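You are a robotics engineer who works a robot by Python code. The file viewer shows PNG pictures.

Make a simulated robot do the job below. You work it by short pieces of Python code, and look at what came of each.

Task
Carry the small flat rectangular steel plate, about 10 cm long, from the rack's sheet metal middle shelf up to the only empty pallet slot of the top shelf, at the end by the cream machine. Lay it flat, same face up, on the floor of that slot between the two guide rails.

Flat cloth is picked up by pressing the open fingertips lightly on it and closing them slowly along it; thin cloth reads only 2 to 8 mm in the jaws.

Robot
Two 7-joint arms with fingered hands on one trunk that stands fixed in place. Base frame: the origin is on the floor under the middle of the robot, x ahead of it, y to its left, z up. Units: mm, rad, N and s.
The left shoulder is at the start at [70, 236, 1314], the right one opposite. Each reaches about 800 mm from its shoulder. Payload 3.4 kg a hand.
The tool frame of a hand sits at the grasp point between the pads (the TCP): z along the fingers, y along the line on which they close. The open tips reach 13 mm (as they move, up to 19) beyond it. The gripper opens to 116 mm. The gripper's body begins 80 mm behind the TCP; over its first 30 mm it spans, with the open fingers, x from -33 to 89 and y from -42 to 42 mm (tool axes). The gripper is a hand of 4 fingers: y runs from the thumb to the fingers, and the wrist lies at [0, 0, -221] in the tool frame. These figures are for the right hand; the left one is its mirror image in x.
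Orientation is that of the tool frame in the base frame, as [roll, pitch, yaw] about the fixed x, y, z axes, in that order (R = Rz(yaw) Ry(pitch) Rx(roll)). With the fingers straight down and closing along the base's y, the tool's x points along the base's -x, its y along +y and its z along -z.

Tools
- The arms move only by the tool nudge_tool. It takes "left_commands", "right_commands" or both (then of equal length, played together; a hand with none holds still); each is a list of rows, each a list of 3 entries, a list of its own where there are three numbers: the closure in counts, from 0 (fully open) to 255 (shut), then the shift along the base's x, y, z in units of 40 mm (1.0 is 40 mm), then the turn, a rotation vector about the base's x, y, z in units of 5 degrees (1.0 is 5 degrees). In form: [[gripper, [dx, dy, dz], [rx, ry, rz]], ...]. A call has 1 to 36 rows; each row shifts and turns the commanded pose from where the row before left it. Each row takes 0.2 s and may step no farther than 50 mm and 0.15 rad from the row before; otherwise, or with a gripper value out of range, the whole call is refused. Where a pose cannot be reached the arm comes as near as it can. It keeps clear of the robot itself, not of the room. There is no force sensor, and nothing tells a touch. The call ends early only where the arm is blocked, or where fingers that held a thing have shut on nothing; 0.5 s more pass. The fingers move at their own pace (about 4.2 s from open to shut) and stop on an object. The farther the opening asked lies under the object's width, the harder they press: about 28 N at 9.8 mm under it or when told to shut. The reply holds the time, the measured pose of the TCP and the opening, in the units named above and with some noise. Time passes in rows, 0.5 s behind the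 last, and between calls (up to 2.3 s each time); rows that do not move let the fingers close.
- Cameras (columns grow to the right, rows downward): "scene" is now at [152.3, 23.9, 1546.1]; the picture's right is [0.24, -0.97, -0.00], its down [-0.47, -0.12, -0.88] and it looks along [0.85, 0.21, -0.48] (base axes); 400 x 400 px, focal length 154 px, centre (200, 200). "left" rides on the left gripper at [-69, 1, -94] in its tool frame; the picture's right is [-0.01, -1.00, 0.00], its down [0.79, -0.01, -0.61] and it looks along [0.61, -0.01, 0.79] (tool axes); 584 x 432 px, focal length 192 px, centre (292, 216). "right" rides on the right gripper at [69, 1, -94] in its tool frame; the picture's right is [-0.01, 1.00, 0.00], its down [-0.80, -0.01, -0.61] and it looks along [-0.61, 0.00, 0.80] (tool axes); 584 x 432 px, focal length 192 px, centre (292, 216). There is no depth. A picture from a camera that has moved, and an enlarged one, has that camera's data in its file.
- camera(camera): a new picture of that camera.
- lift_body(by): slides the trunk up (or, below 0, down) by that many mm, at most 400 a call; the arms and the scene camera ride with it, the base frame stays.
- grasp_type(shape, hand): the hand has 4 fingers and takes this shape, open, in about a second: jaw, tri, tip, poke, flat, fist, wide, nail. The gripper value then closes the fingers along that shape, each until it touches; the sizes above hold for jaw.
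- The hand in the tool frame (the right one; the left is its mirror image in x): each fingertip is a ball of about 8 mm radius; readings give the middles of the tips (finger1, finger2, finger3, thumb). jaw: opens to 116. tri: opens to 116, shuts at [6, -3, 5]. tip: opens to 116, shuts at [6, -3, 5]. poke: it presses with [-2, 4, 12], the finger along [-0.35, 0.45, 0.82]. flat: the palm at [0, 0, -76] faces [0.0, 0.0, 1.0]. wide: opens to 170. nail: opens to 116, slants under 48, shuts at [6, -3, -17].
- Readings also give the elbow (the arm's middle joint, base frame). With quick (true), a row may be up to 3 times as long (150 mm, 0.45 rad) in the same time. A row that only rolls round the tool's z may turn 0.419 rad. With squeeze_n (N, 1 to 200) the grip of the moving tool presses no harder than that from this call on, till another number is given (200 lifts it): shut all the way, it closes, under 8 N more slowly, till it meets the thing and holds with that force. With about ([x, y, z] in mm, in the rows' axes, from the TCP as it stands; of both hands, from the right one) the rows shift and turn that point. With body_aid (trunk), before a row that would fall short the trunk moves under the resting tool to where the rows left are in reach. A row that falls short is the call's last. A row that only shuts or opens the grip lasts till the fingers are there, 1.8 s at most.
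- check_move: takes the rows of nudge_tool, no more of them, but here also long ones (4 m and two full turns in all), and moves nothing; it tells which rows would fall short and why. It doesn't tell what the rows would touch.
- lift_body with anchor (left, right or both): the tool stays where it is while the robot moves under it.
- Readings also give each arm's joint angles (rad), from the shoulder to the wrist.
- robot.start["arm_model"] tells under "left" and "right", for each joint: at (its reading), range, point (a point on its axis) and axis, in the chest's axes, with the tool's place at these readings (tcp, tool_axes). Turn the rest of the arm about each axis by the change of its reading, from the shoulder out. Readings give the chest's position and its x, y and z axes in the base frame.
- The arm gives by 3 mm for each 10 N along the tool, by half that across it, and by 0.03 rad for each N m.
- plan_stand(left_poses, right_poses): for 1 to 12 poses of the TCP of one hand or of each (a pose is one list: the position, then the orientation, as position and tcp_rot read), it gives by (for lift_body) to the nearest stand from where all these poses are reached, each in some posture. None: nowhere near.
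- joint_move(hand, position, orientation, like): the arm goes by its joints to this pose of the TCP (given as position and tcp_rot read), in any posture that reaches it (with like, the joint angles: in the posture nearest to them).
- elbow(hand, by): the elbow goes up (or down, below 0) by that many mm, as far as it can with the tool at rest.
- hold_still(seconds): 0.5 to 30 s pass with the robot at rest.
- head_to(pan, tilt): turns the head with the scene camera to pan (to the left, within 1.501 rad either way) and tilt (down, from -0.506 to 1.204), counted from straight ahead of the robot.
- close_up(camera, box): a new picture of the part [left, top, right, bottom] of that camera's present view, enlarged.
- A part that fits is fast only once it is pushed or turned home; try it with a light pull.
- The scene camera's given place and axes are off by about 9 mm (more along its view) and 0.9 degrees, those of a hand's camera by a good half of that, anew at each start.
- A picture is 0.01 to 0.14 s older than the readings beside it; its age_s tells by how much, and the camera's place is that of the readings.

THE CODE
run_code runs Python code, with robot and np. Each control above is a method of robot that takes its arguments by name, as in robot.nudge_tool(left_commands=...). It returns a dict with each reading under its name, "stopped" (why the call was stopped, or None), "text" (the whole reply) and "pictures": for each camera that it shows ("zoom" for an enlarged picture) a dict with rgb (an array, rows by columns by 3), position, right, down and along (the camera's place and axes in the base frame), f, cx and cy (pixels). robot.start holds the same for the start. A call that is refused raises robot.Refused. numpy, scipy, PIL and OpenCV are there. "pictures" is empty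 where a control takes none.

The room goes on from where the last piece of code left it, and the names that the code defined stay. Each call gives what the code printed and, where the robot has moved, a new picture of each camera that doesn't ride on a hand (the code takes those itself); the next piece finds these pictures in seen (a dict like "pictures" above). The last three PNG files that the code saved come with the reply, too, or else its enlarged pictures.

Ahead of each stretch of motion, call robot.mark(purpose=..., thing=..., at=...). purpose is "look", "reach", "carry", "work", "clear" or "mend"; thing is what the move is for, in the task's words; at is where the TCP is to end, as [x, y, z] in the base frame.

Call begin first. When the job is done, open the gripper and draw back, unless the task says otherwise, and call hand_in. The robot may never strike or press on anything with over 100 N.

Request:
begin()

```text
The code runs in /workdir/runs/start0.
t: 0.0
left_position: [393.1, 153.4, 1500.8]
left_tcp_rot: [-3.142, -0.001, -3.141]
left_opening: 115.9
left_shape: jaw
left_fingertips: [[-18.6, 65.4, 4.8], [19.4, 66.2, 5.2], [19.4, -65.4, 5.0], [-18.6, -64.8, 4.9]]
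left_joint angles: [2.889, 0.236, -2.395, 1.068, -0.382, 2.009, -1.028]
left_elbow: [154.5, 282.9, 1569.7]
right_position: [403.4, -237.6, 1395.2]
right_tcp_rot: [3.141, 0.001, 3.139]
right_opening: 115.9
right_shape: jaw
right_fingertips: [[19.7, 65.9, 5.2], [-19.2, 65.5, 5.7], [-19.6, -66.1, 4.6], [18.6, -66.4, 4.8]]
right_joint angles: [-0.335, 2.436, 0.881, 1.573, 2.412, -1.834, -0.915]
right_elbow: [158.9, -399.0, 1517.6]
trunk travel left (down, up): [-820.0, 120.0]
chest position: [1.9, -0.6, 1313.0]
chest axes: [[1.0, 0.0, -0.002], [0.0, 1.0, 0.0005], [0.002, -0.0005, 1.0]]
head pan, tilt: [0.244, 0.503]
at 0 s; pictures: scene
```

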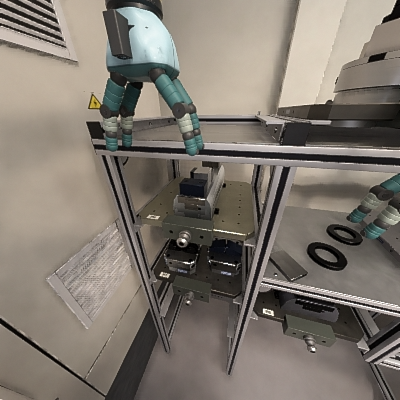

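```python
from PIL import Image
import json
def save(p,name,scale=1):
    im=Image.fromarray(np.asarray(p['rgb']).astype(np.uint8))
    if scale!=1: im=im.resize((int(im.width*scale),int(im.height*scale)),Image.LANCZOS)
    im.save(name)
def info(p): return {k:(v if k!='rgb' else np.asarray(v).shape) for k,v in p.items()}
print({k:v for k,v in robot.start.items() if k not in('pictures','text')})
s0=robot.close_up(camera='scene',box=[0,0,400,400])['pictures']['zoom'];print(info(s0))
l0=robot.camera(camera='left')['pictures']['left'];r0=robot.camera(camera='right')['pictures']['right']
print(info(l0),info(r0))
save(s0,'s0.png');save(l0,'l0.png',2);save(r0,'r0.png',2)
```

```text
{'stopped': None, 't': 0.0, 'left_position': [393.1, 153.4, 1500.8], 'left_tcp_rot': [-3.142, -0.001, -3.141], 'left_opening': 115.9, 'left_shape': 'jaw', 'left_fingertips': [[-18.6, 65.4, 4.8], [19.4, 66.2, 5.2], [19.4, -65.4, 5.0], [-18.6, -64.8, 4.9]], 'left_joint angles': [2.889, 0.236, -2.395, 1.068, -0.382, 2.009, -1.028], 'left_elbow': [154.5, 282.9, 1569.7], 'right_position': [403.4, -237.6, 1395.2], 'right_tcp_rot': [3.141, 0.001, 3.139], 'right_opening': 115.9, 'right_shape': 'jaw', 'right_fingertips': [[19.7, 65.9, 5.2], [-19.2, 65.5, 5.7], [-19.6, -66.1, 4.6], [18.6, -66.4, 4.8]], 'right_joint angles': [-0.335, 2.436, 0.881, 1.573, 2.412, -1.834, -0.915], 'right_elbow': [158.9, -399.0, 1517.6], 'trunk travel left (down, up)': [-820.0, 120.0], 'chest position': [1.9, -0.6, 1313.0], 'chest axes': [[1.0, 0.0, -0.002], [0.0, 1.0, 0.0005], [0.002, -0.0005, 1.0]], 'head pan, tilt': [0.244, 0.503], 'arm_model': {'left': {'at': [2.88782, 0.23562, -2.39389, 1.06814, -0.3817, 2.00957, -1.02817], 'range': [[-1.15192, 2.96706], [-0.40143, 2.56563], [-2.56563, 2.56563], [0.03491, 2.51327], [-2.86234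, 2.86234], [-2.00713, 2.00713], [-3.00197, 3.00197]], 'point': [[67.3, 169.8, 0.1], [67.3, 236.7, 0.1], [87.2, 255.9, 77.4], [155.1, 281.8, 256.8], [225.9, 251.4, 322.5], [385.6, 155.1, 410.9], [385.8, 155.1, 355.9]], 'axis': [[0.0, -1.0, 0.0005], [-0.9685, 0.0001, 0.2491], [-0.2423, -0.2339, -0.9416], [0.6158, 0.7129, -0.3356], [-0.7737, 0.4666, -0.4285], [0.516, 0.8566, 0.0011], [-0.004, 0.0012, 1.0]], 'slides': [False, False, False, False, False, False, False], 'tcp': [386.5, 154.9, 189.5], 'tool_axes': [[-1.0, -0.0005, -0.004], [-0.0005, 1.0, -0.0012], [0.004, -0.0012, -1.0]]}, 'right': {'at': [-0.33475, 2.43631, 0.88104, 1.57272, 2.41152, -1.83417, -0.91385], 'range': [[-1.15192, 2.96706], [-0.40143, 2.56563], [-2.56563, 2.56563], [0.03491, 2.51327], [-2.86234, 2.86234], [-2.00713, 2.00713], [-3.00197, 3.00197]], 'point': [[67.3, -168.6, 0.3], [67.3, -235.5, 0.3], [87.7, -288.6, 59.4], [157.3, -395.8, 204.8], [238.7, -357.2, 251.1], [396.4, -235.6, 305.3], [396.6, -235.7, 250.3]], 'axis': [[0.0, -1.0, 0.0005], [-0.9452, 0.0002, 0.3266], [0.2487, -0.6479, 0.72], [-0.5944, 0.4849, 0.6416], [0.7643, 0.5888, 0.2631], [0.6097, -0.7926, 0.0025], [0.0037, -0.0003, -1.0]], 'slides': [False, False, False, False, False, False, False], 'tcp': [397.2, -235.7, 83.9], 'tool_axes': [[-1.0, 0.0012, -0.0037], [0.0012, 1.0, -0.0003], [0.0037, -0.0003, -1.0]]}}}
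{'position': array([ 152.3,   23.9, 1546.1]), 'right': array([ 0.2419, -0.9703, -0.001 ]), 'down': array([-0.4686, -0.116 , -0.8758]), 'along': array([ 0.8496,  0.2123, -0.4828]), 'f': 154.0, 'cx': 200.0, 'cy': 200.0, 'age_s': 0.03, 'rgb': (400, 400, 3)}
{'position': array([ 461.8,  154.3, 1596.2]), 'right': array([ 9.4e-03, -1.0e+00, -1.0e-04]), 'down': array([-0.7945, -0.0076,  0.6071]), 'along': array([-0.6071, -0.0056, -0.7946]), 'f': 192.5, 'cx': 292.0, 'cy': 216.0, 'age_s': 0.048, 'rgb': (432, 584, 3)} {'position': array([ 332.9, -236.8, 1489.4]), 'right': array([1.000e-02, 9.999e-01, 6.000e-04]), 'down': array([ 0.7962, -0.0082,  0.6051]), 'along': array([ 0.605 , -0.0056, -0.7962]), 'f': 192.5, 'cx': 292.0, 'cy': 216.0, 'age_s': 0.018, 'rgb': (432, 584, 3)}
at 0 s; pictures: s0.png, l0.png, r0.png
```

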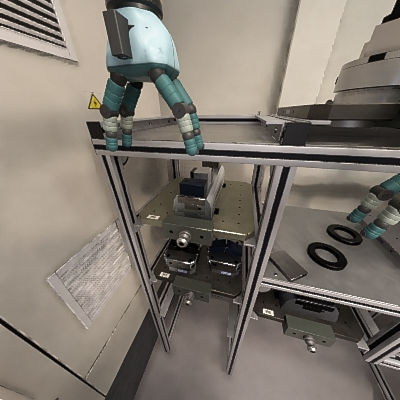

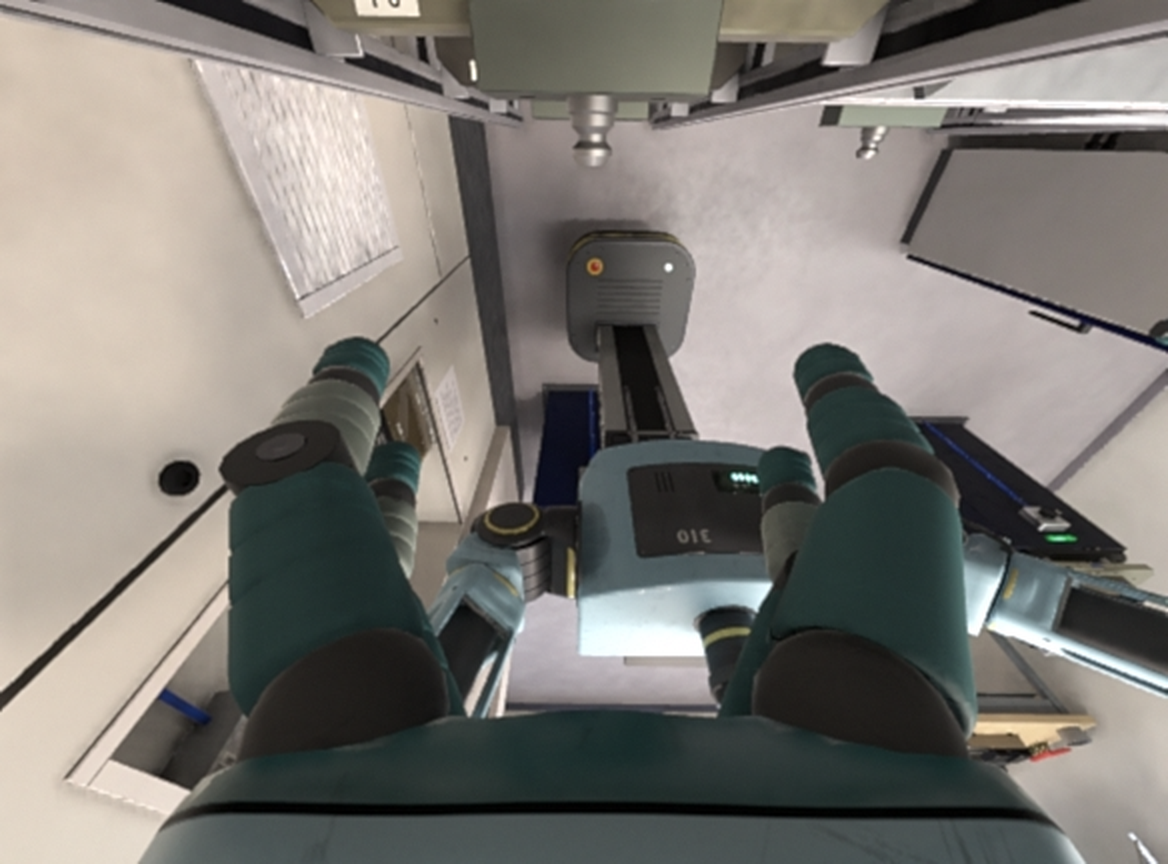

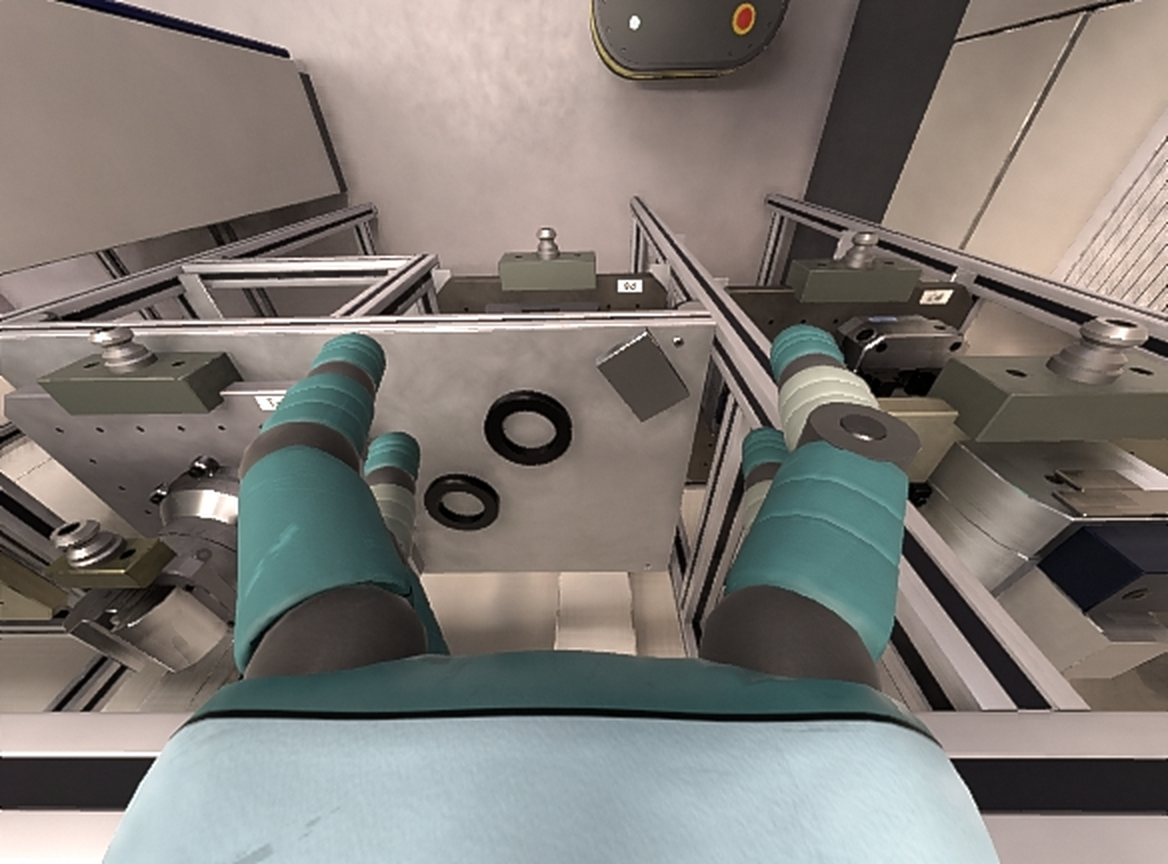

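```python
def zoom(cam,box,name=None,scale=1):
    p=robot.close_up(camera=cam,box=box)['pictures']['zoom']
    if name: save(p,name,scale)
    print(name,info(p))
    return p
sA=zoom('scene',[255,232,321,298],'a.png',2)
rA=zoom('right',[280,150,377,222],'b.png',2)
sB=zoom('scene',[80,60,310,230],'c.png',3)
```

```text
a.png {'position': array([ 152.3,   23.9, 1546.1]), 'right': array([ 0.2419, -0.9703, -0.001 ]), 'down': array([-0.4686, -0.116 , -0.8758]), 'along': array([ 0.8496,  0.2123, -0.4828]), 'f': 933.1, 'cx': -333.3, 'cy': -193.9, 'age_s': 0.03, 'rgb': (400, 400, 3)}
b.png {'position': array([ 332.9, -236.8, 1489.4]), 'right': array([1.000e-02, 9.999e-01, 6.000e-04]), 'down': array([ 0.7962, -0.0082,  0.6051]), 'along': array([ 0.605 , -0.0056, -0.7962]), 'f': 1155.2, 'cx': 73.0, 'cy': 396.0, 'age_s': 0.018, 'rgb': (432, 584, 3)}
c.png {'position': array([ 152.3,   23.9, 1546.1]), 'right': array([ 0.2419, -0.9703, -0.001 ]), 'down': array([-0.4686, -0.116 , -0.8758]), 'along': array([ 0.8496,  0.2123, -0.4828]), 'f': 267.7, 'cx': 208.7, 'cy': 295.7, 'age_s': 0.03, 'rgb': (400, 400, 3)}
at 0 s; pictures: a.png, b.png, c.png
```

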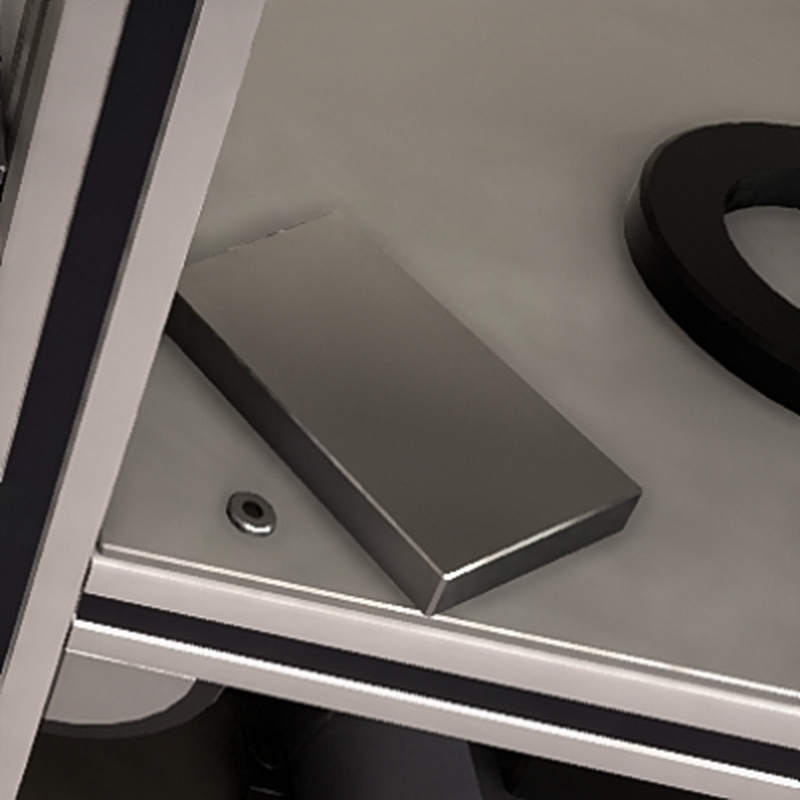

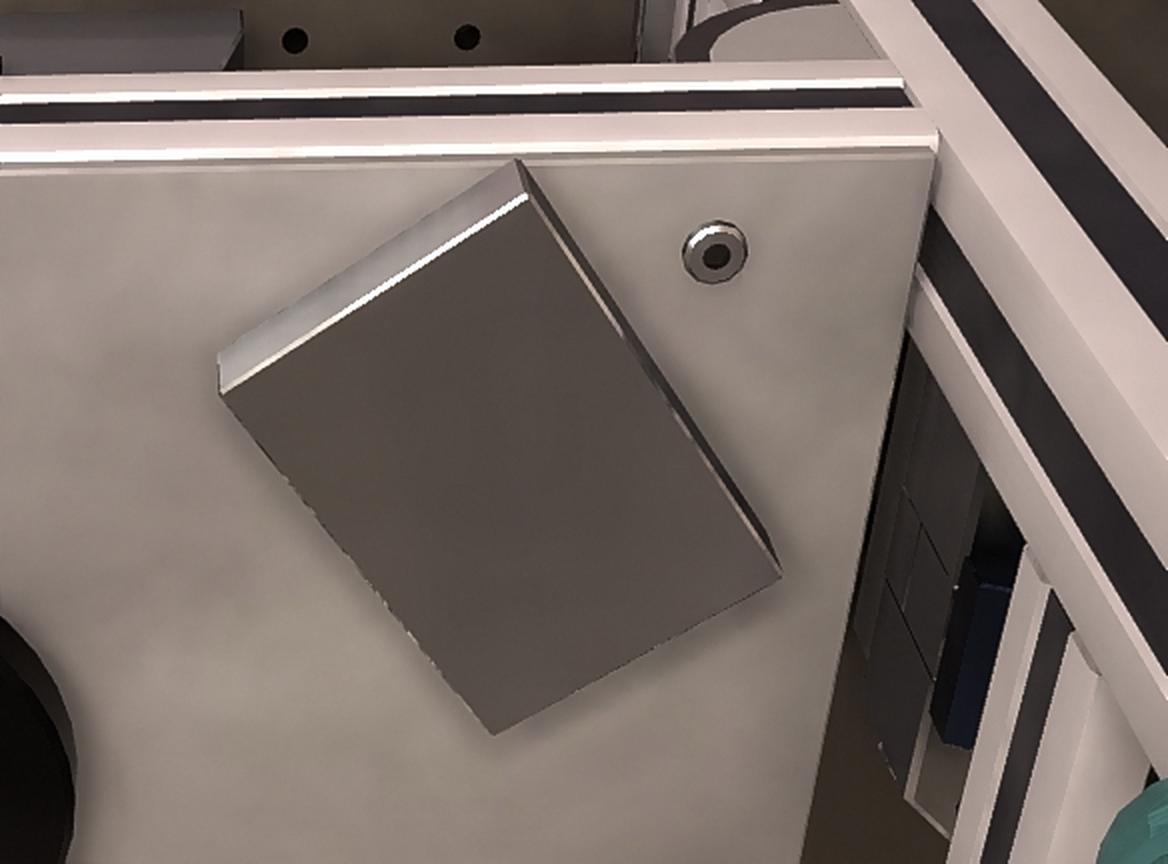

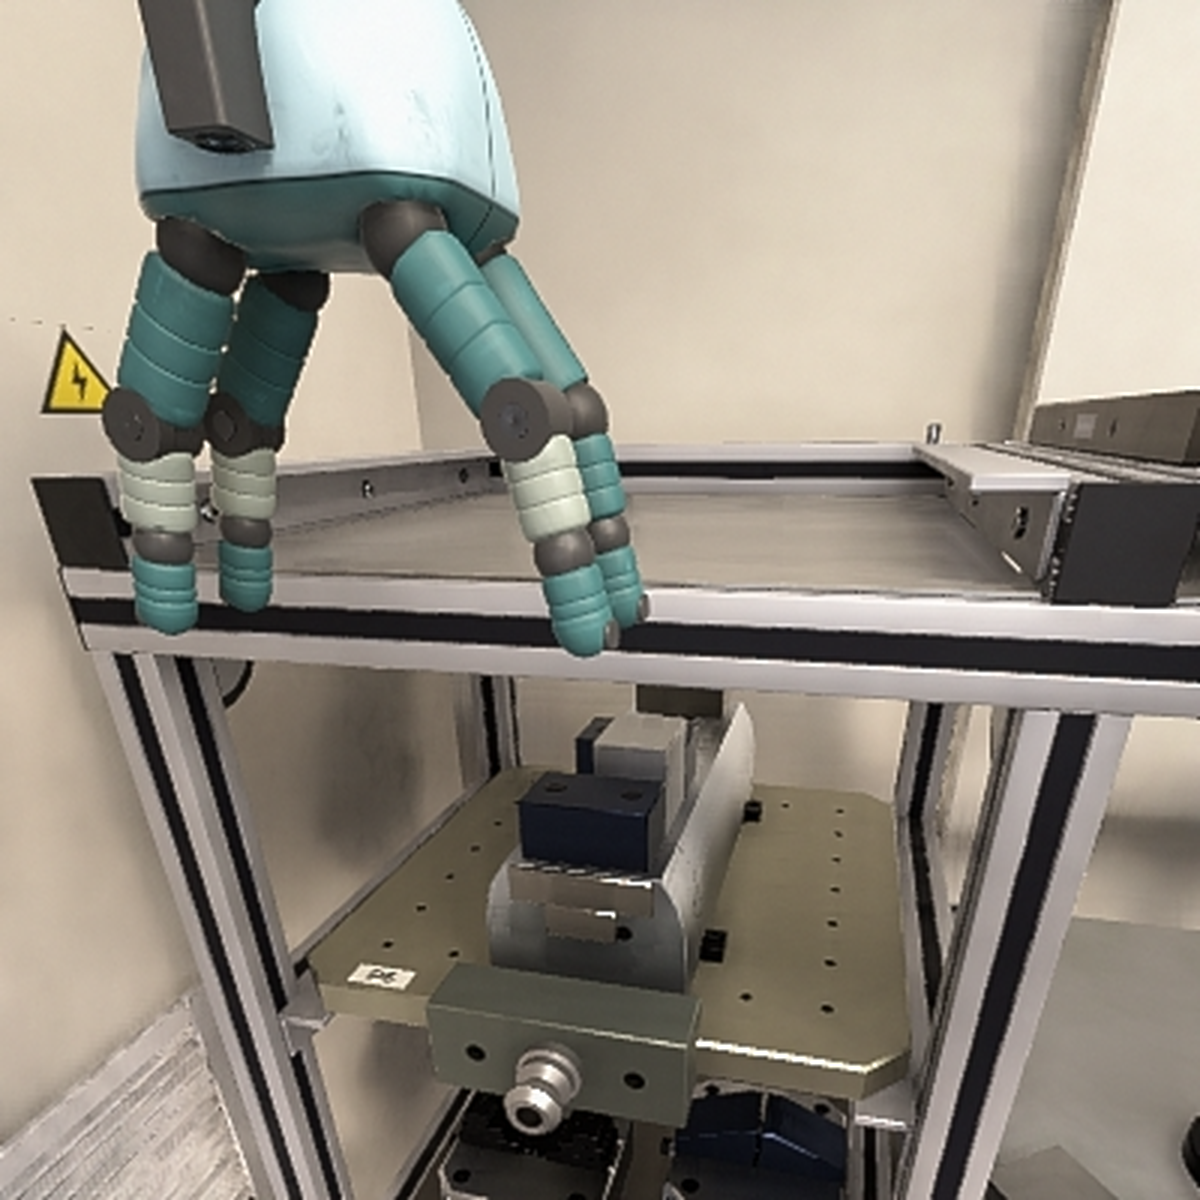

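```python
def ray(p,u,v,s=1):
    d=np.array(p['along'])+np.array(p['right'])*(u/s-p['cx'])/p['f']+np.array(p['down'])*(v/s-p['cy'])/p['f']
    return np.array(p['position'],float),d/np.linalg.norm(d)
def tri(*rays):
    A=np.zeros((3,3));b=np.zeros(3)
    for o,d in rays:
        M=np.eye(3)-np.outer(d,d);A+=M;b+=M@o
    x=np.linalg.solve(A,b)
    return x,[round(float(np.linalg.norm(np.cross(x-o,d))),1) for o,d in rays]
def onplane(r,ax,val):
    o,d=r;return o+d*(val-o[ax])/d[ax]
def proj(p,X,s=1):
    d=np.array(X,float)-p['position'];z=d@p['along']
    return np.array([(p['cx']+p['f']*(d@p['right'])/z)*s,(p['cy']+p['f']*(d@p['down'])/z)*s])
np.set_printoptions(precision=1,suppress=True)
pairs={'near':((445,577),(527,195)),'right':((641,490),(222,392)),'far':((337,210),(494,735)),'left':((174,283),(782,575)),'nearb':((428,614),(517,159)),'rightb':((625,527),(218,356)),'screw':((252,509),(716,256)),'shelfcorner':((100,548),(933,156))}
P={}
for k,(a,b) in pairs.items():
    P[k],e=tri(ray(sA,*a,2),ray(rA,*b,2));print(k,P[k],e)
for a,b in [('near','right'),('right','far'),('far','left'),('left','near')]: print(a,b,np.linalg.norm(P[a]-P[b]),P[b]-P[a])
sC=zoom('scene',[240,100,320,180],'a.png',2)
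sD=zoom('scene',[80,100,160,180],'b.png',2)
sE=zoom('scene',[230,130,400,300],'c.png',3)
```

```text
near [ 492.6 -171.9 1117.5] [3.3, 3.3]
right [ 526.2 -223.6 1122.9] [3.1, 3.1]
far [ 603.7 -168.5 1123.7] [5.5, 5.5]
left [ 566.2 -118.3 1122.8] [4.0, 4.0]
nearb [ 492.1 -171.8 1103.3] [3.5, 3.5]
rightb [ 526.  -224.  1108.9] [3.0, 3.0]
screw [ 511.  -134.3 1104. ] [4.2, 4.2]
shelfcorner [ 495.7  -96.6 1096.6] [4.1, 4.1]
near right 61.8407234291342 [ 33.6 -51.7   5.4]
right far 95.04352330818514 [77.5 55.1  0.9]
far left 62.6969445112694 [-37.4  50.3  -0.9]
left near 91.27150694248408 [-73.6 -53.7  -5.4]
a.png {'position': array([ 152.3,   23.9, 1546.1]), 'right': array([ 0.2, -1. , -0. ]), 'down': array([-0.5, -0.1, -0.9]), 'along': array([ 0.8,  0.2, -0.5]), 'f': 769.8, 'cx': -200.0, 'cy': 500.0, 'age_s': 0.03, 'rgb': (400, 400, 3)}
b.png {'position': array([ 152.3,   23.9, 1546.1]), 'right': array([ 0.2, -1. , -0. ]), 'down': array([-0.5, -0.1, -0.9]), 'along': array([ 0.8,  0.2, -0.5]), 'f': 769.8, 'cx': 600.0, 'cy': 500.0, 'age_s': 0.03, 'rgb': (400, 400, 3)}
c.png {'position': array([ 152.3,   23.9, 1546.1]), 'right': array([ 0.2, -1. , -0. ]), 'down': array([-0.5, -0.1, -0.9]), 'along': array([ 0.8,  0.2, -0.5]), 'f': 362.2, 'cx': -70.6, 'cy': 164.7, 'age_s': 0.03, 'rgb': (400, 400, 3)}
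at 0 s; pictures: a.png, b.png, c.png
```

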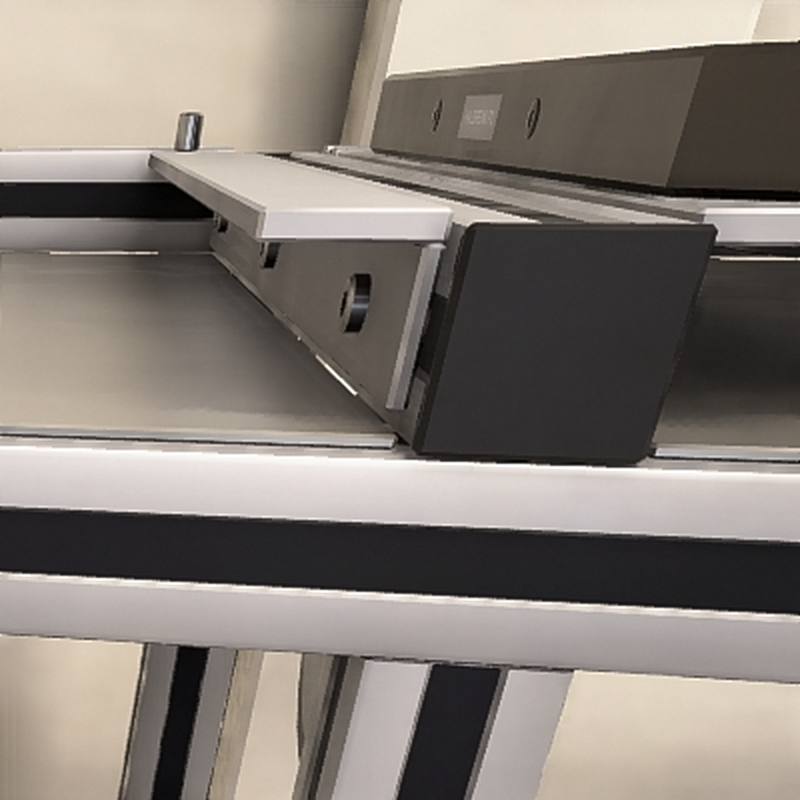

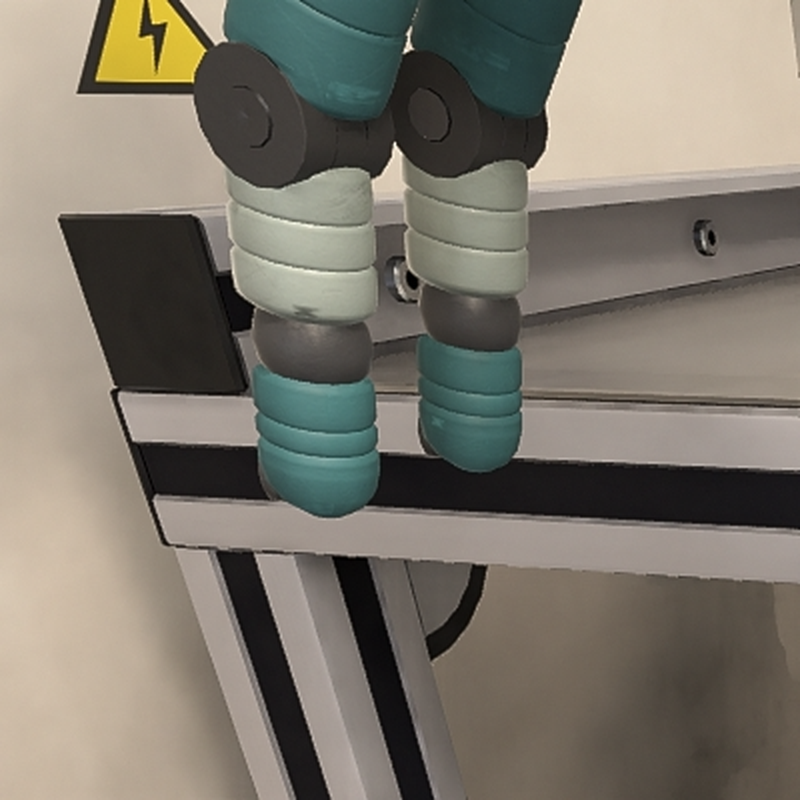

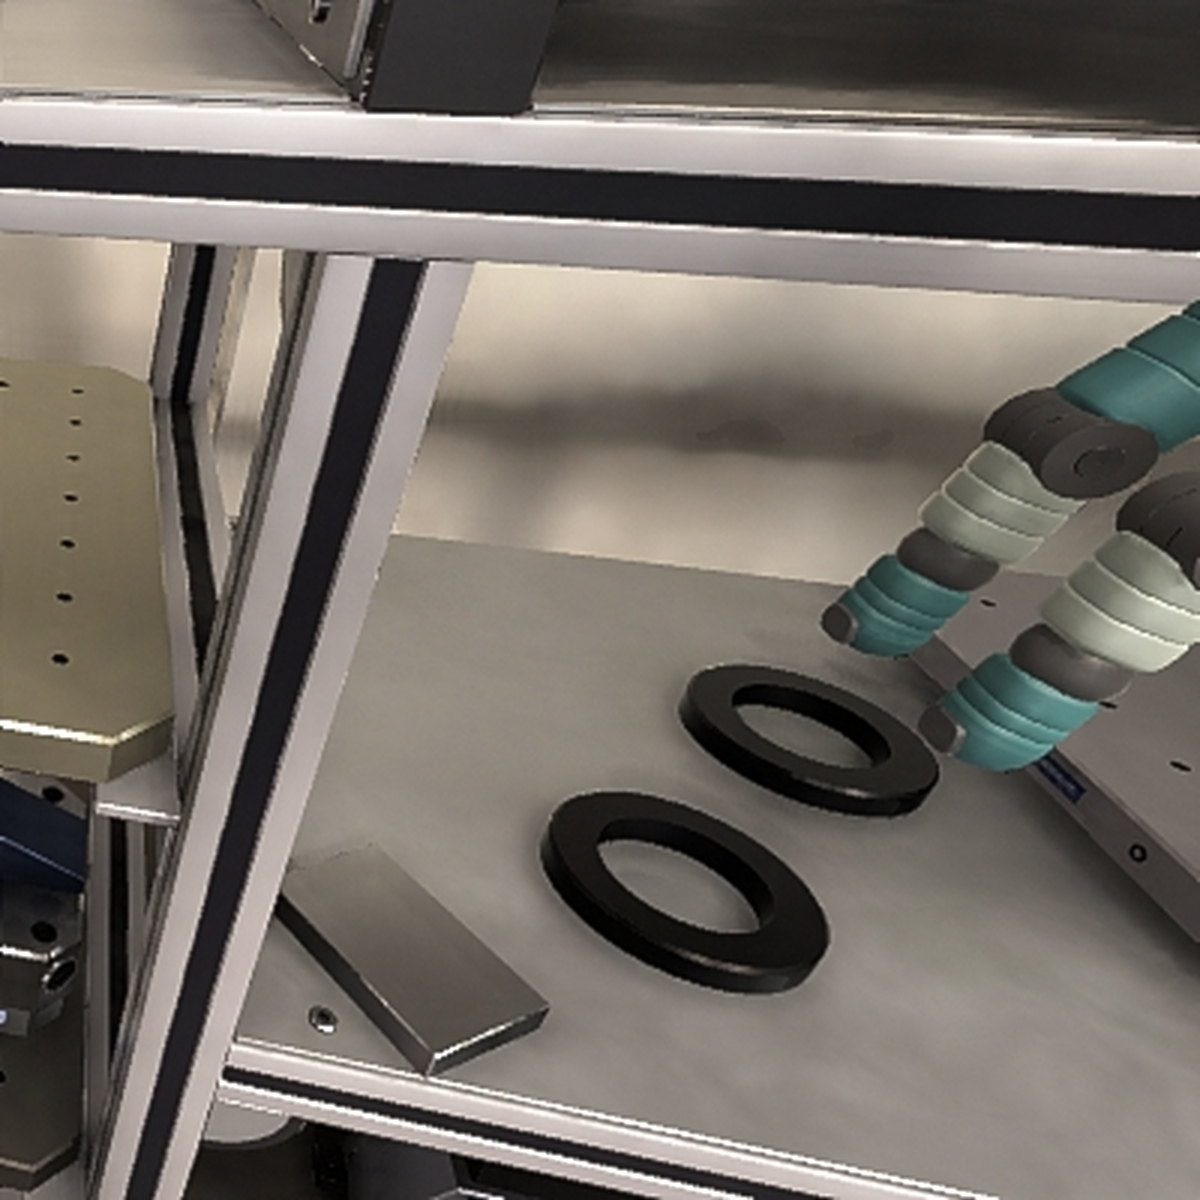

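```python
for xf in (490,500):
    print('xf',xf)
    for n,(p,u,v) in {'capR_tl':(sC,468,224),'capR_tr':(sC,718,225),'capR_bl':(sC,414,457),'capR_br':(sC,647,464),'lip_tl':(sC,265,208),'lip_tr':(sC,452,208),'beam_bot':(sC,450,663),'post_l':(sC,365,658),'post_r':(sC,572,672),'capL_tl':(sD,58,214),'capL_tr':(sD,200,214),'capL_bl':(sD,115,389),'capL_br':(sD,247,393),'beamL_b':(sD,165,545)}.items():
        print(n,onplane(ray(p,u,v,2),0,xf))
from scipy.spatial.transform import Rotation as Rot
def Rdown(yaw,tilt=0,side=0):
    # yaw deg; tilt: fingers lean forward (deg)
    R0=np.diag([-1.,1,-1])
    return Rot.from_euler('z',yaw,degrees=True).as_matrix()@Rot.from_euler('y',-tilt,degrees=True).as_matrix()@Rot.from_euler('x',side,degrees=True).as_matrix()@R0
def rpy(R): return list(map(float,Rot.from_matrix(R).as_euler('xyz')))
def pose(p,R): return [float(a) for a in p]+rpy(R)
for h,p,R in [('right',[547,-171,1118],Rdown(35)),('left',[547,-171,1118],Rdown(35)),('right',[545,40,1475],Rdown(30)),('right',[545,40,1475],Rdown(30,8)),('right',[545,40,1475],Rdown(30,15)),('left',[550,110,1475],Rdown(0))]:
    r=robot.plan_stand(**{h+'_poses':[pose(p,R)]});print(h,p,r['text'])
```

```text
xf 490
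capR_tl [ 490.   -52.4 1534.5]
capR_tr [ 490.   -92.3 1534.7]
capR_bl [ 490.   -52.9 1494.5]
capR_br [ 490.   -92.9 1494.9]
lip_tl [ 490.   -17.7 1536.9]
lip_tr [ 490.   -49.2 1537. ]
beam_bot [ 490.   -68.8 1455.4]
post_l [ 490.   -52.8 1455.3]
post_r [ 490.   -91.2 1455.1]
capL_tl [ 490.   392.  1533.1]
capL_tr [ 490.   350.7 1533.4]
capL_bl [ 490.   391.7 1493.6]
capL_br [ 490.   351.7 1493.8]
beamL_b [ 490.   391.6 1454.7]
xf 500
capR_tl [ 500.   -54.7 1534.2]
capR_tr [ 500.   -95.7 1534.3]
capR_bl [ 500.   -55.1 1493. ]
capR_br [ 500.   -96.4 1493.4]
lip_tl [ 500.   -18.9 1536.6]
lip_tr [ 500.   -51.3 1536.8]
beam_bot [ 500.   -71.5 1452.7]
post_l [ 500.   -55.1 1452.6]
post_r [ 500.   -94.6 1452.5]
capL_tl [ 500.   402.9 1532.7]
capL_tr [ 500.   360.4 1533. ]
capL_bl [ 500.   402.6 1492. ]
capL_br [ 500.   361.4 1492.3]
beamL_b [ 500.   402.5 1452. ]
right [547, -171, 1118] by: 0.0
left [547, -171, 1118] by: None
right [545, 40, 1475] by: None
right [545, 40, 1475] by: None
right [545, 40, 1475] by: None
left [550, 110, 1475] by: None
at 0 s; pictures: scene
```

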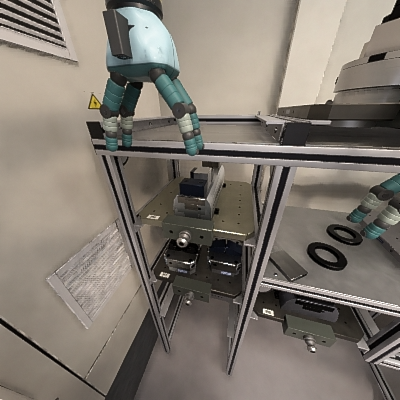

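```python
# keep pictures of the fingertips for calibration before the head turns
sF=zoom('scene',[160,105,226,171],'sF.png',2)
sG=zoom('scene',[334,185,400,251],'sG.png',2)
robot.mark(purpose='look',thing='steel plate and the way up to the empty pallet slot',at=[403,-238,1395])
r=robot.head_to(pan=-0.33,tilt=0.5);print(r['text'])
np.set_printoptions(precision=3,suppress=True)
s1=zoom('scene',[0,0,400,400],'a.png',3)
s1b=zoom('scene',[200,20,400,220],'b.png',2)
```

```text
sF.png {'position': array([ 152.3,   23.9, 1546.1]), 'right': array([ 0.2, -1. , -0. ]), 'down': array([-0.5, -0.1, -0.9]), 'along': array([ 0.8,  0.2, -0.5]), 'f': 933.1, 'cx': 242.4, 'cy': 575.8, 'age_s': 0.03, 'rgb': (400, 400, 3)}
sG.png {'position': array([ 152.3,   23.9, 1546.1]), 'right': array([ 0.2, -1. , -0. ]), 'down': array([-0.5, -0.1, -0.9]), 'along': array([ 0.8,  0.2, -0.5]), 'f': 933.1, 'cx': -812.1, 'cy': 90.9, 'age_s': 0.03, 'rgb': (400, 400, 3)}
t: 1.4
left_position: [393.5, 153.4, 1500.5]
left_tcp_rot: [-3.142, -0.002, -3.141]
left_opening: 115.9
left_shape: jaw
left_fingertips: [[-18.6, 65.4, 4.8], [19.4, 66.2, 5.2], [19.4, -65.4, 5.0], [-18.6, -64.8, 4.9]]
left_joint angles: [2.887, 0.236, -2.395, 1.066, -0.382, 2.011, -1.028]
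left_elbow: [156.3, 281.4, 1569.6]
right_position: [403.3, -237.7, 1395.1]
right_tcp_rot: [3.139, -0.001, 3.139]
right_opening: 115.9
right_shape: jaw
right_fingertips: [[19.7, 65.9, 5.2], [-19.2, 65.5, 5.7], [-19.6, -66.1, 4.6], [18.6, -66.4, 4.8]]
right_joint angles: [-0.335, 2.435, 0.881, 1.573, 2.412, -1.834, -0.915]
right_elbow: [158.9, -399.0, 1517.6]
trunk travel left (down, up): [-820.0, 120.0]
chest position: [1.9, -0.6, 1313.0]
chest axes: [[1.0, 0.0, -0.0021], [0.0, 1.0, 0.0005], [0.0021, -0.0005, 1.0]]
head pan, tilt: [-0.33, 0.499]
a.png {'position': array([ 149.9,  -33.9, 1546.3]), 'right': array([-0.324, -0.946,  0.   ]), 'down': array([-0.455,  0.155, -0.877]), 'along': array([ 0.83 , -0.284, -0.481]), 'f': 154.0, 'cx': 200.0, 'cy': 200.0, 'age_s': 0.046, 'rgb': (400, 400, 3)}
b.png {'position': array([ 149.9,  -33.9, 1546.3]), 'right': array([-0.324, -0.946,  0.   ]), 'down': array([-0.455,  0.155, -0.877]), 'along': array([ 0.83 , -0.284, -0.481]), 'f': 307.9, 'cx': 0.0, 'cy': 360.0, 'age_s': 0.046, 'rgb': (400, 400, 3)}
at 1 s; pictures: scene, sG.png, a.png, b.png
```

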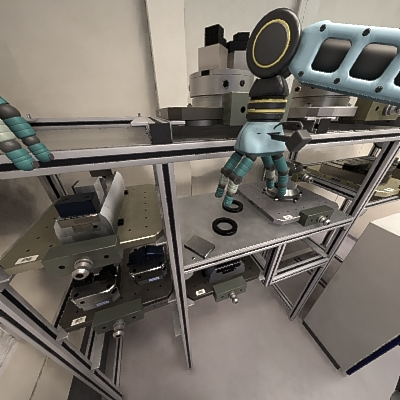

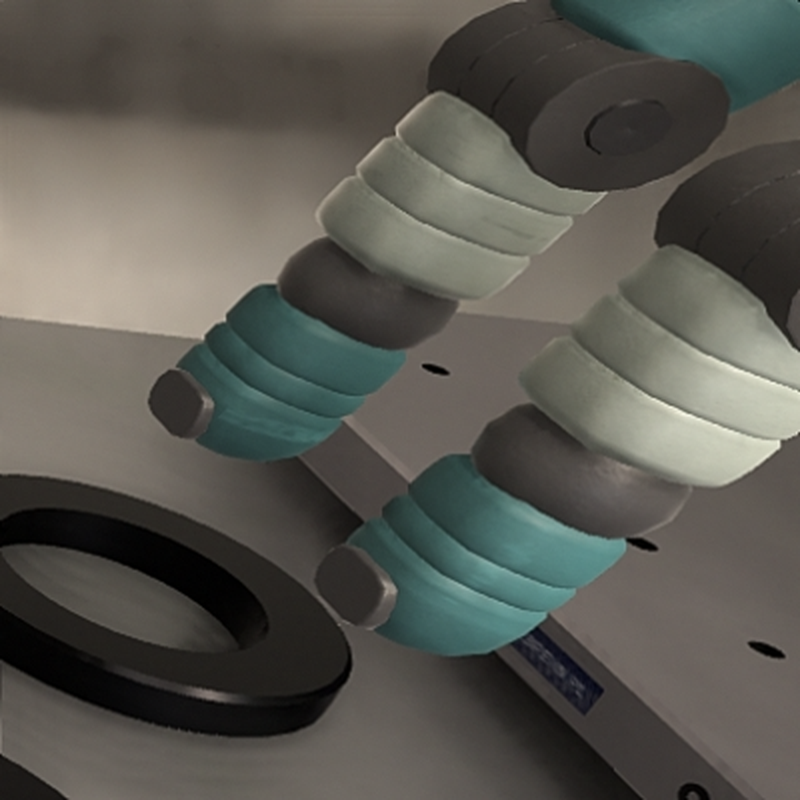

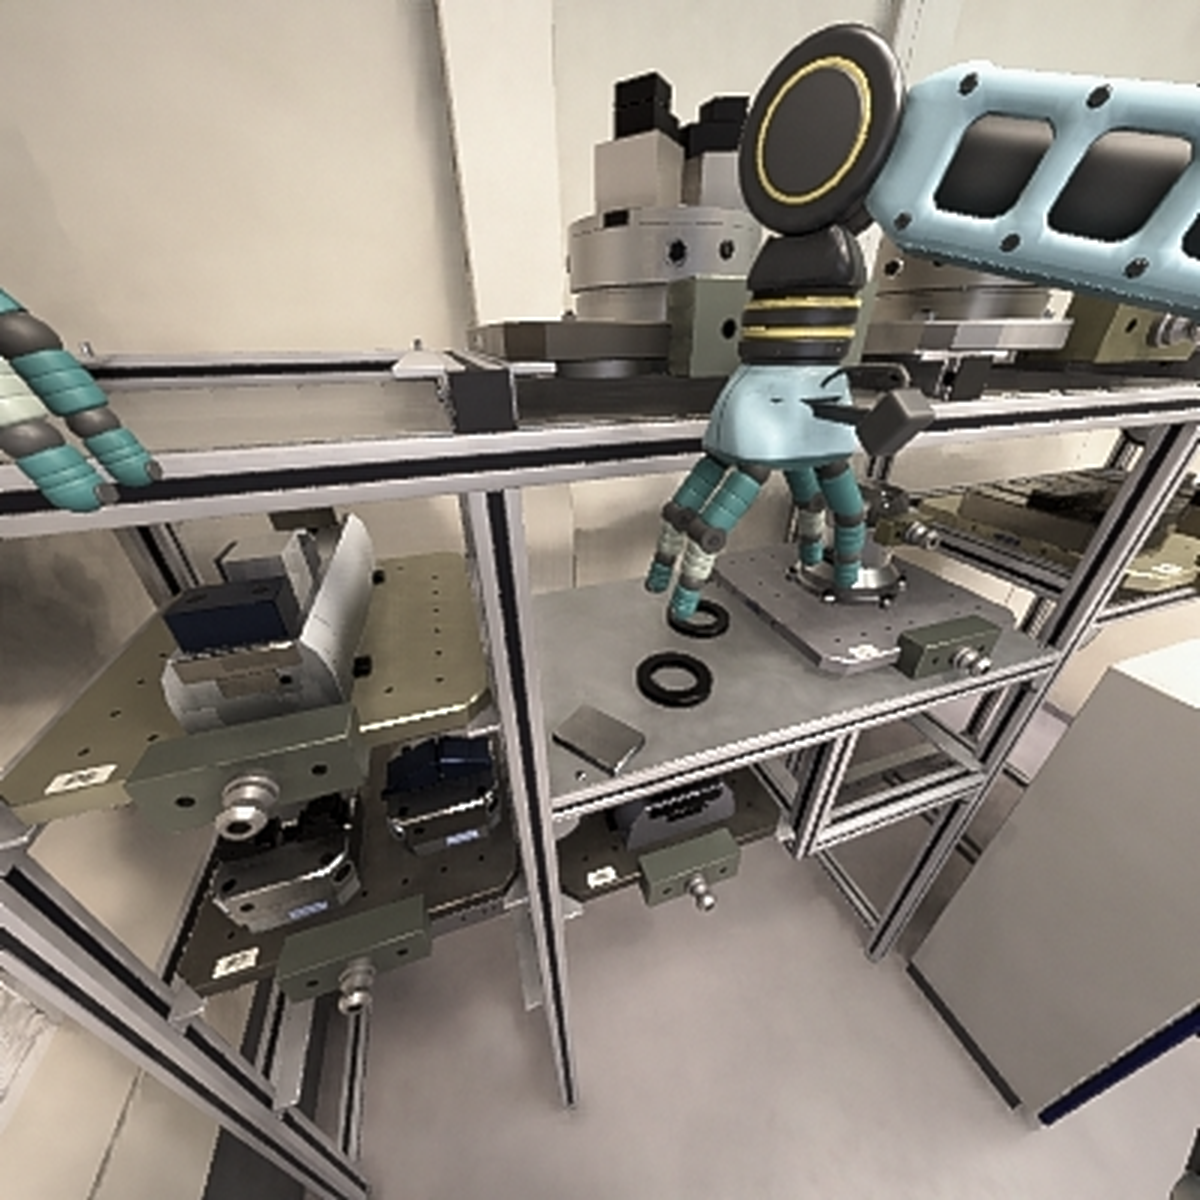

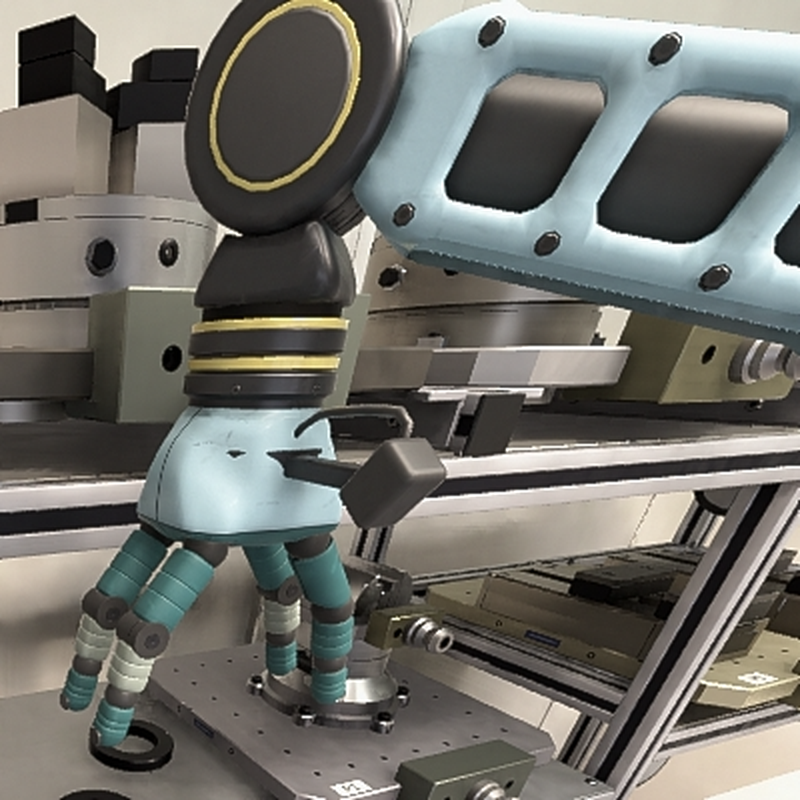

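```python
st1=r
sH=zoom('scene',[170,210,236,276],'a.png',2)
sI=zoom('scene',[205,135,295,225],'b.png',2)
rB=zoom('right',[140,140,440,300],'c.png',2)
def Rof(r,h='right'): return Rot.from_euler('xyz',r[h+'_tcp_rot']).as_matrix()
def tips(r,h='right'): return np.array(r[h+'_position'])+np.array(r[h+'_fingertips'])@Rof(r,h).T
from PIL import ImageDraw
def sphere_outline(p,X,rad,s):
    d=np.array(X)-p['position'];D=np.linalg.norm(d);d/=D
    a=np.cross(d,[0.1,0.2,1]);a/=np.linalg.norm(a);b=np.cross(d,a)
    c=np.array(X)-d*rad*rad/D; rr=rad*np.sqrt(1-rad*rad/D/D)
    return [tuple(proj(p,c+rr*(np.cos(t)*a+np.sin(t)*b),s)) for t in np.linspace(0,2*np.pi,40)]
def drawtips(p,name,r,s,h='right'):
    im=Image.open(name).convert('RGB');d=ImageDraw.Draw(im)
    for X in tips(r,h): d.line(sphere_outline(p,X,8,s),fill=(255,0,0))
    im.save(name)
drawtips(sI,'b.png',st1,2);drawtips(rB,'c.png',st1,2)
print('knob L2',tri(ray(l0,592,158,2),ray(s1,236,826,3),ray(sB,527,1113,3)))
```

```text
a.png {'position': array([ 149.9,  -33.9, 1546.3]), 'right': array([-0.324, -0.946,  0.   ]), 'down': array([-0.455,  0.155, -0.877]), 'along': array([ 0.83 , -0.284, -0.481]), 'f': 933.1, 'cx': 181.8, 'cy': -60.6, 'age_s': 0.046, 'rgb': (400, 400, 3)}
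b.png {'position': array([ 149.9,  -33.9, 1546.3]), 'right': array([-0.324, -0.946,  0.   ]), 'down': array([-0.455,  0.155, -0.877]), 'along': array([ 0.83 , -0.284, -0.481]), 'f': 684.2, 'cx': -22.2, 'cy': 288.9, 'age_s': 0.046, 'rgb': (400, 400, 3)}
c.png {'position': array([ 332.9, -237. , 1489.3]), 'right': array([0.01 , 1.   , 0.001]), 'down': array([ 0.797, -0.009,  0.604]), 'along': array([ 0.604, -0.005, -0.797]), 'f': 374.8, 'cx': 295.9, 'cy': 208.2, 'age_s': 0.034, 'rgb': (432, 584, 3)}
knob L2 (array([ 448.187,  150.738, 1232.666]), [3.0, 1.3, 1.8])
at 1 s; pictures: a.png, b.png, c.png
```

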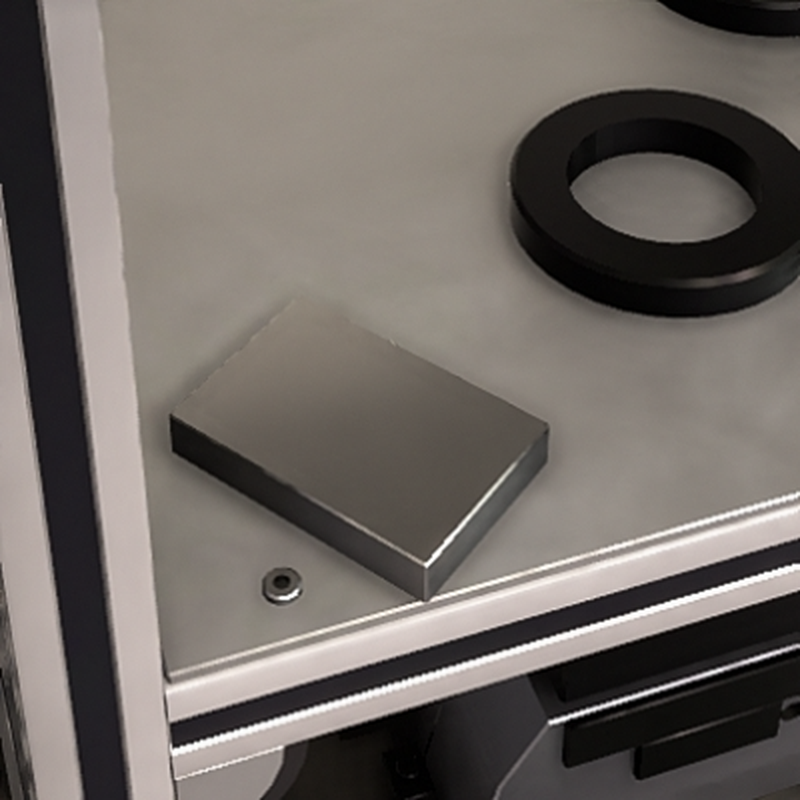

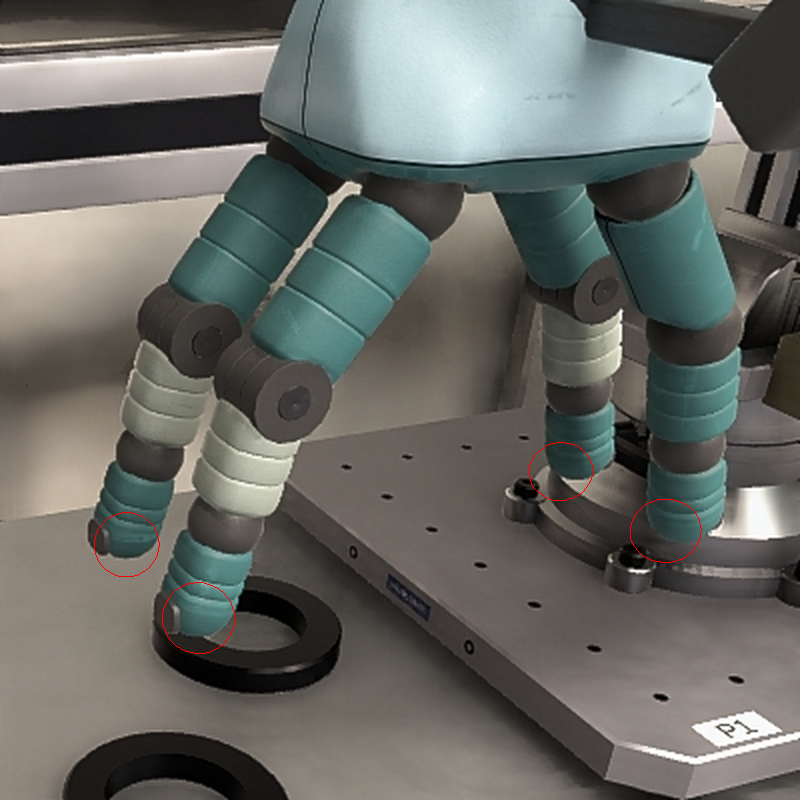

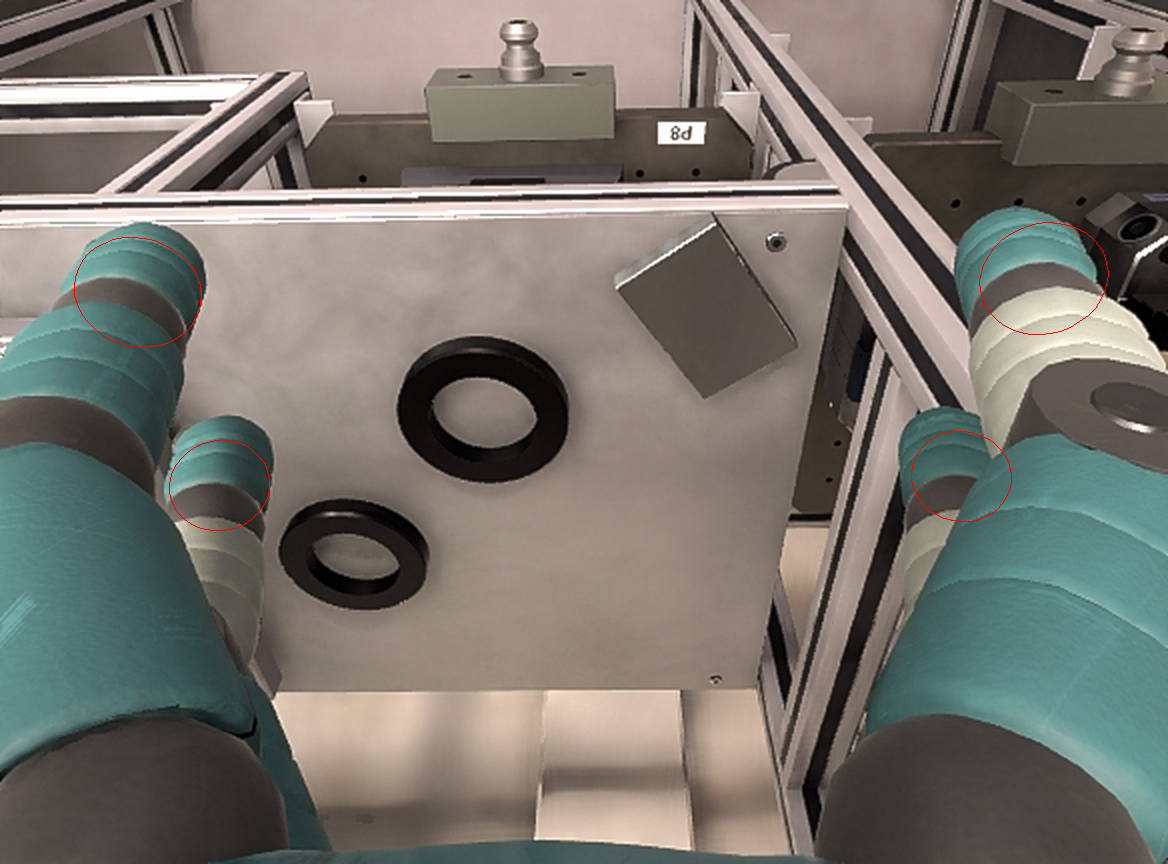

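```python
from scipy.spatial.transform import Slerp
from scipy.interpolate import PchipInterpolator,CubicSpline
PIN=np.array([19.,0,5])
def tcp_for(pin,R): return np.array(pin,float)-R@PIN
def rows_from(ps,Rs,gs):
    out=[]
    for i in range(1,len(ps)):
        dp=(ps[i]-ps[i-1])/40; rv=Rot.from_matrix(Rs[i]@Rs[i-1].T).as_rotvec()/np.radians(5)
        g=gs if np.isscalar(gs) else gs[i]
        out.append([int(round(g)),[float(a) for a in dp],[float(a) for a in rv]])
    return out
def ease(n,a=0.25):
    t=(np.arange(n)+.5)/n; v=np.minimum(1,np.minimum(t,1-t)/a); s=np.r_[0,np.cumsum(v)]; return s/s[-1]
def path(wps,Rs,n,knots=None):
    wps=np.array(wps,float)
    k=np.r_[0,np.cumsum(np.linalg.norm(np.diff(wps,axis=0),axis=1))] if knots is None else np.array(knots,float)
    k/=k[-1]; s=np.clip(ease(n),0,1)
    return PchipInterpolator(k,wps)(s),Slerp(k,Rot.from_matrix(Rs))(s).as_matrix()
Rg=Rdown(35.5,35);print(Rg)
p0=np.array(st1['right_position']);R0=Rof(st1)
pg=tcp_for([549,-169,1114],Rg);ppre=pg-70*Rg[:,2];print(pg,ppre)
ps,Rs=path([p0,[425,-228,1280],ppre],[R0,Rdown(24,26),Rg],12)
rows=rows_from(ps,Rs,79)
for p,R in zip(ps,Rs): print(p.round(),(p-221*R[:,2]).round())
print(robot.check_move(right_commands=rows+rows_from([ppre,pg],[Rg,Rg],79))['text'])
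for pin,yaw,tilt in [([590,90,1506],35,35),([580,80,1506],35,35),([600,110,1506],35,35),([590,150,1506],35,35),([590,150,1506],35,40),([580,80,1506],35,30)]:
    R=Rdown(yaw,tilt);p=tcp_for(pin,R)
    print(pin,yaw,tilt,robot.plan_stand(right_poses=[pose(p,R),pose(p+[-10,-7,40],R)])['text'])
```

```text
[[-0.667 -0.581  0.467]
 [-0.476  0.814  0.333]
 [-0.574  0.    -0.819]]
[ 559.336 -161.627 1128.994] [ 526.649 -184.943 1186.334]
[ 403. -238. 1395.] [ 404. -238. 1616.]
[ 403. -238. 1390.] [ 399. -239. 1611.]
[ 404. -237. 1374.] [ 388. -242. 1594.]
[ 407. -236. 1348.] [ 371. -247. 1566.]
[ 413. -233. 1319.] [ 355. -254. 1531.]
[ 421. -230. 1293.] [ 342. -262. 1497.]
[ 430. -226. 1269.] [ 339. -269. 1467.]
[ 444. -220. 1248.] [ 350. -269. 1442.]
[ 463. -212. 1228.] [ 366. -268. 1418.]
[ 486. -202. 1209.] [ 386. -265. 1396.]
[ 508. -193. 1196.] [ 406. -262. 1380.]
[ 522. -187. 1189.] [ 419. -259. 1370.]
[ 527. -185. 1186.] [ 423. -259. 1367.]
every row is in reach
right fingertips at the last pose, as now bent (base frame): [[509.0, -114.0, 1115.0], [534.0, -96.0, 1136.0], [611.0, -203.0, 1137.0], [586.0, -221.0, 1115.0]]
[590, 90, 1506] 35 35 by: None
[580, 80, 1506] 35 35 by: None
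[600, 110, 1506] 35 35 by: None
[590, 150, 1506] 35 35 by: None
[590, 150, 1506] 35 40 by: None
[580, 80, 1506] 35 30 by: None
at 1 s; pictures: scene
```

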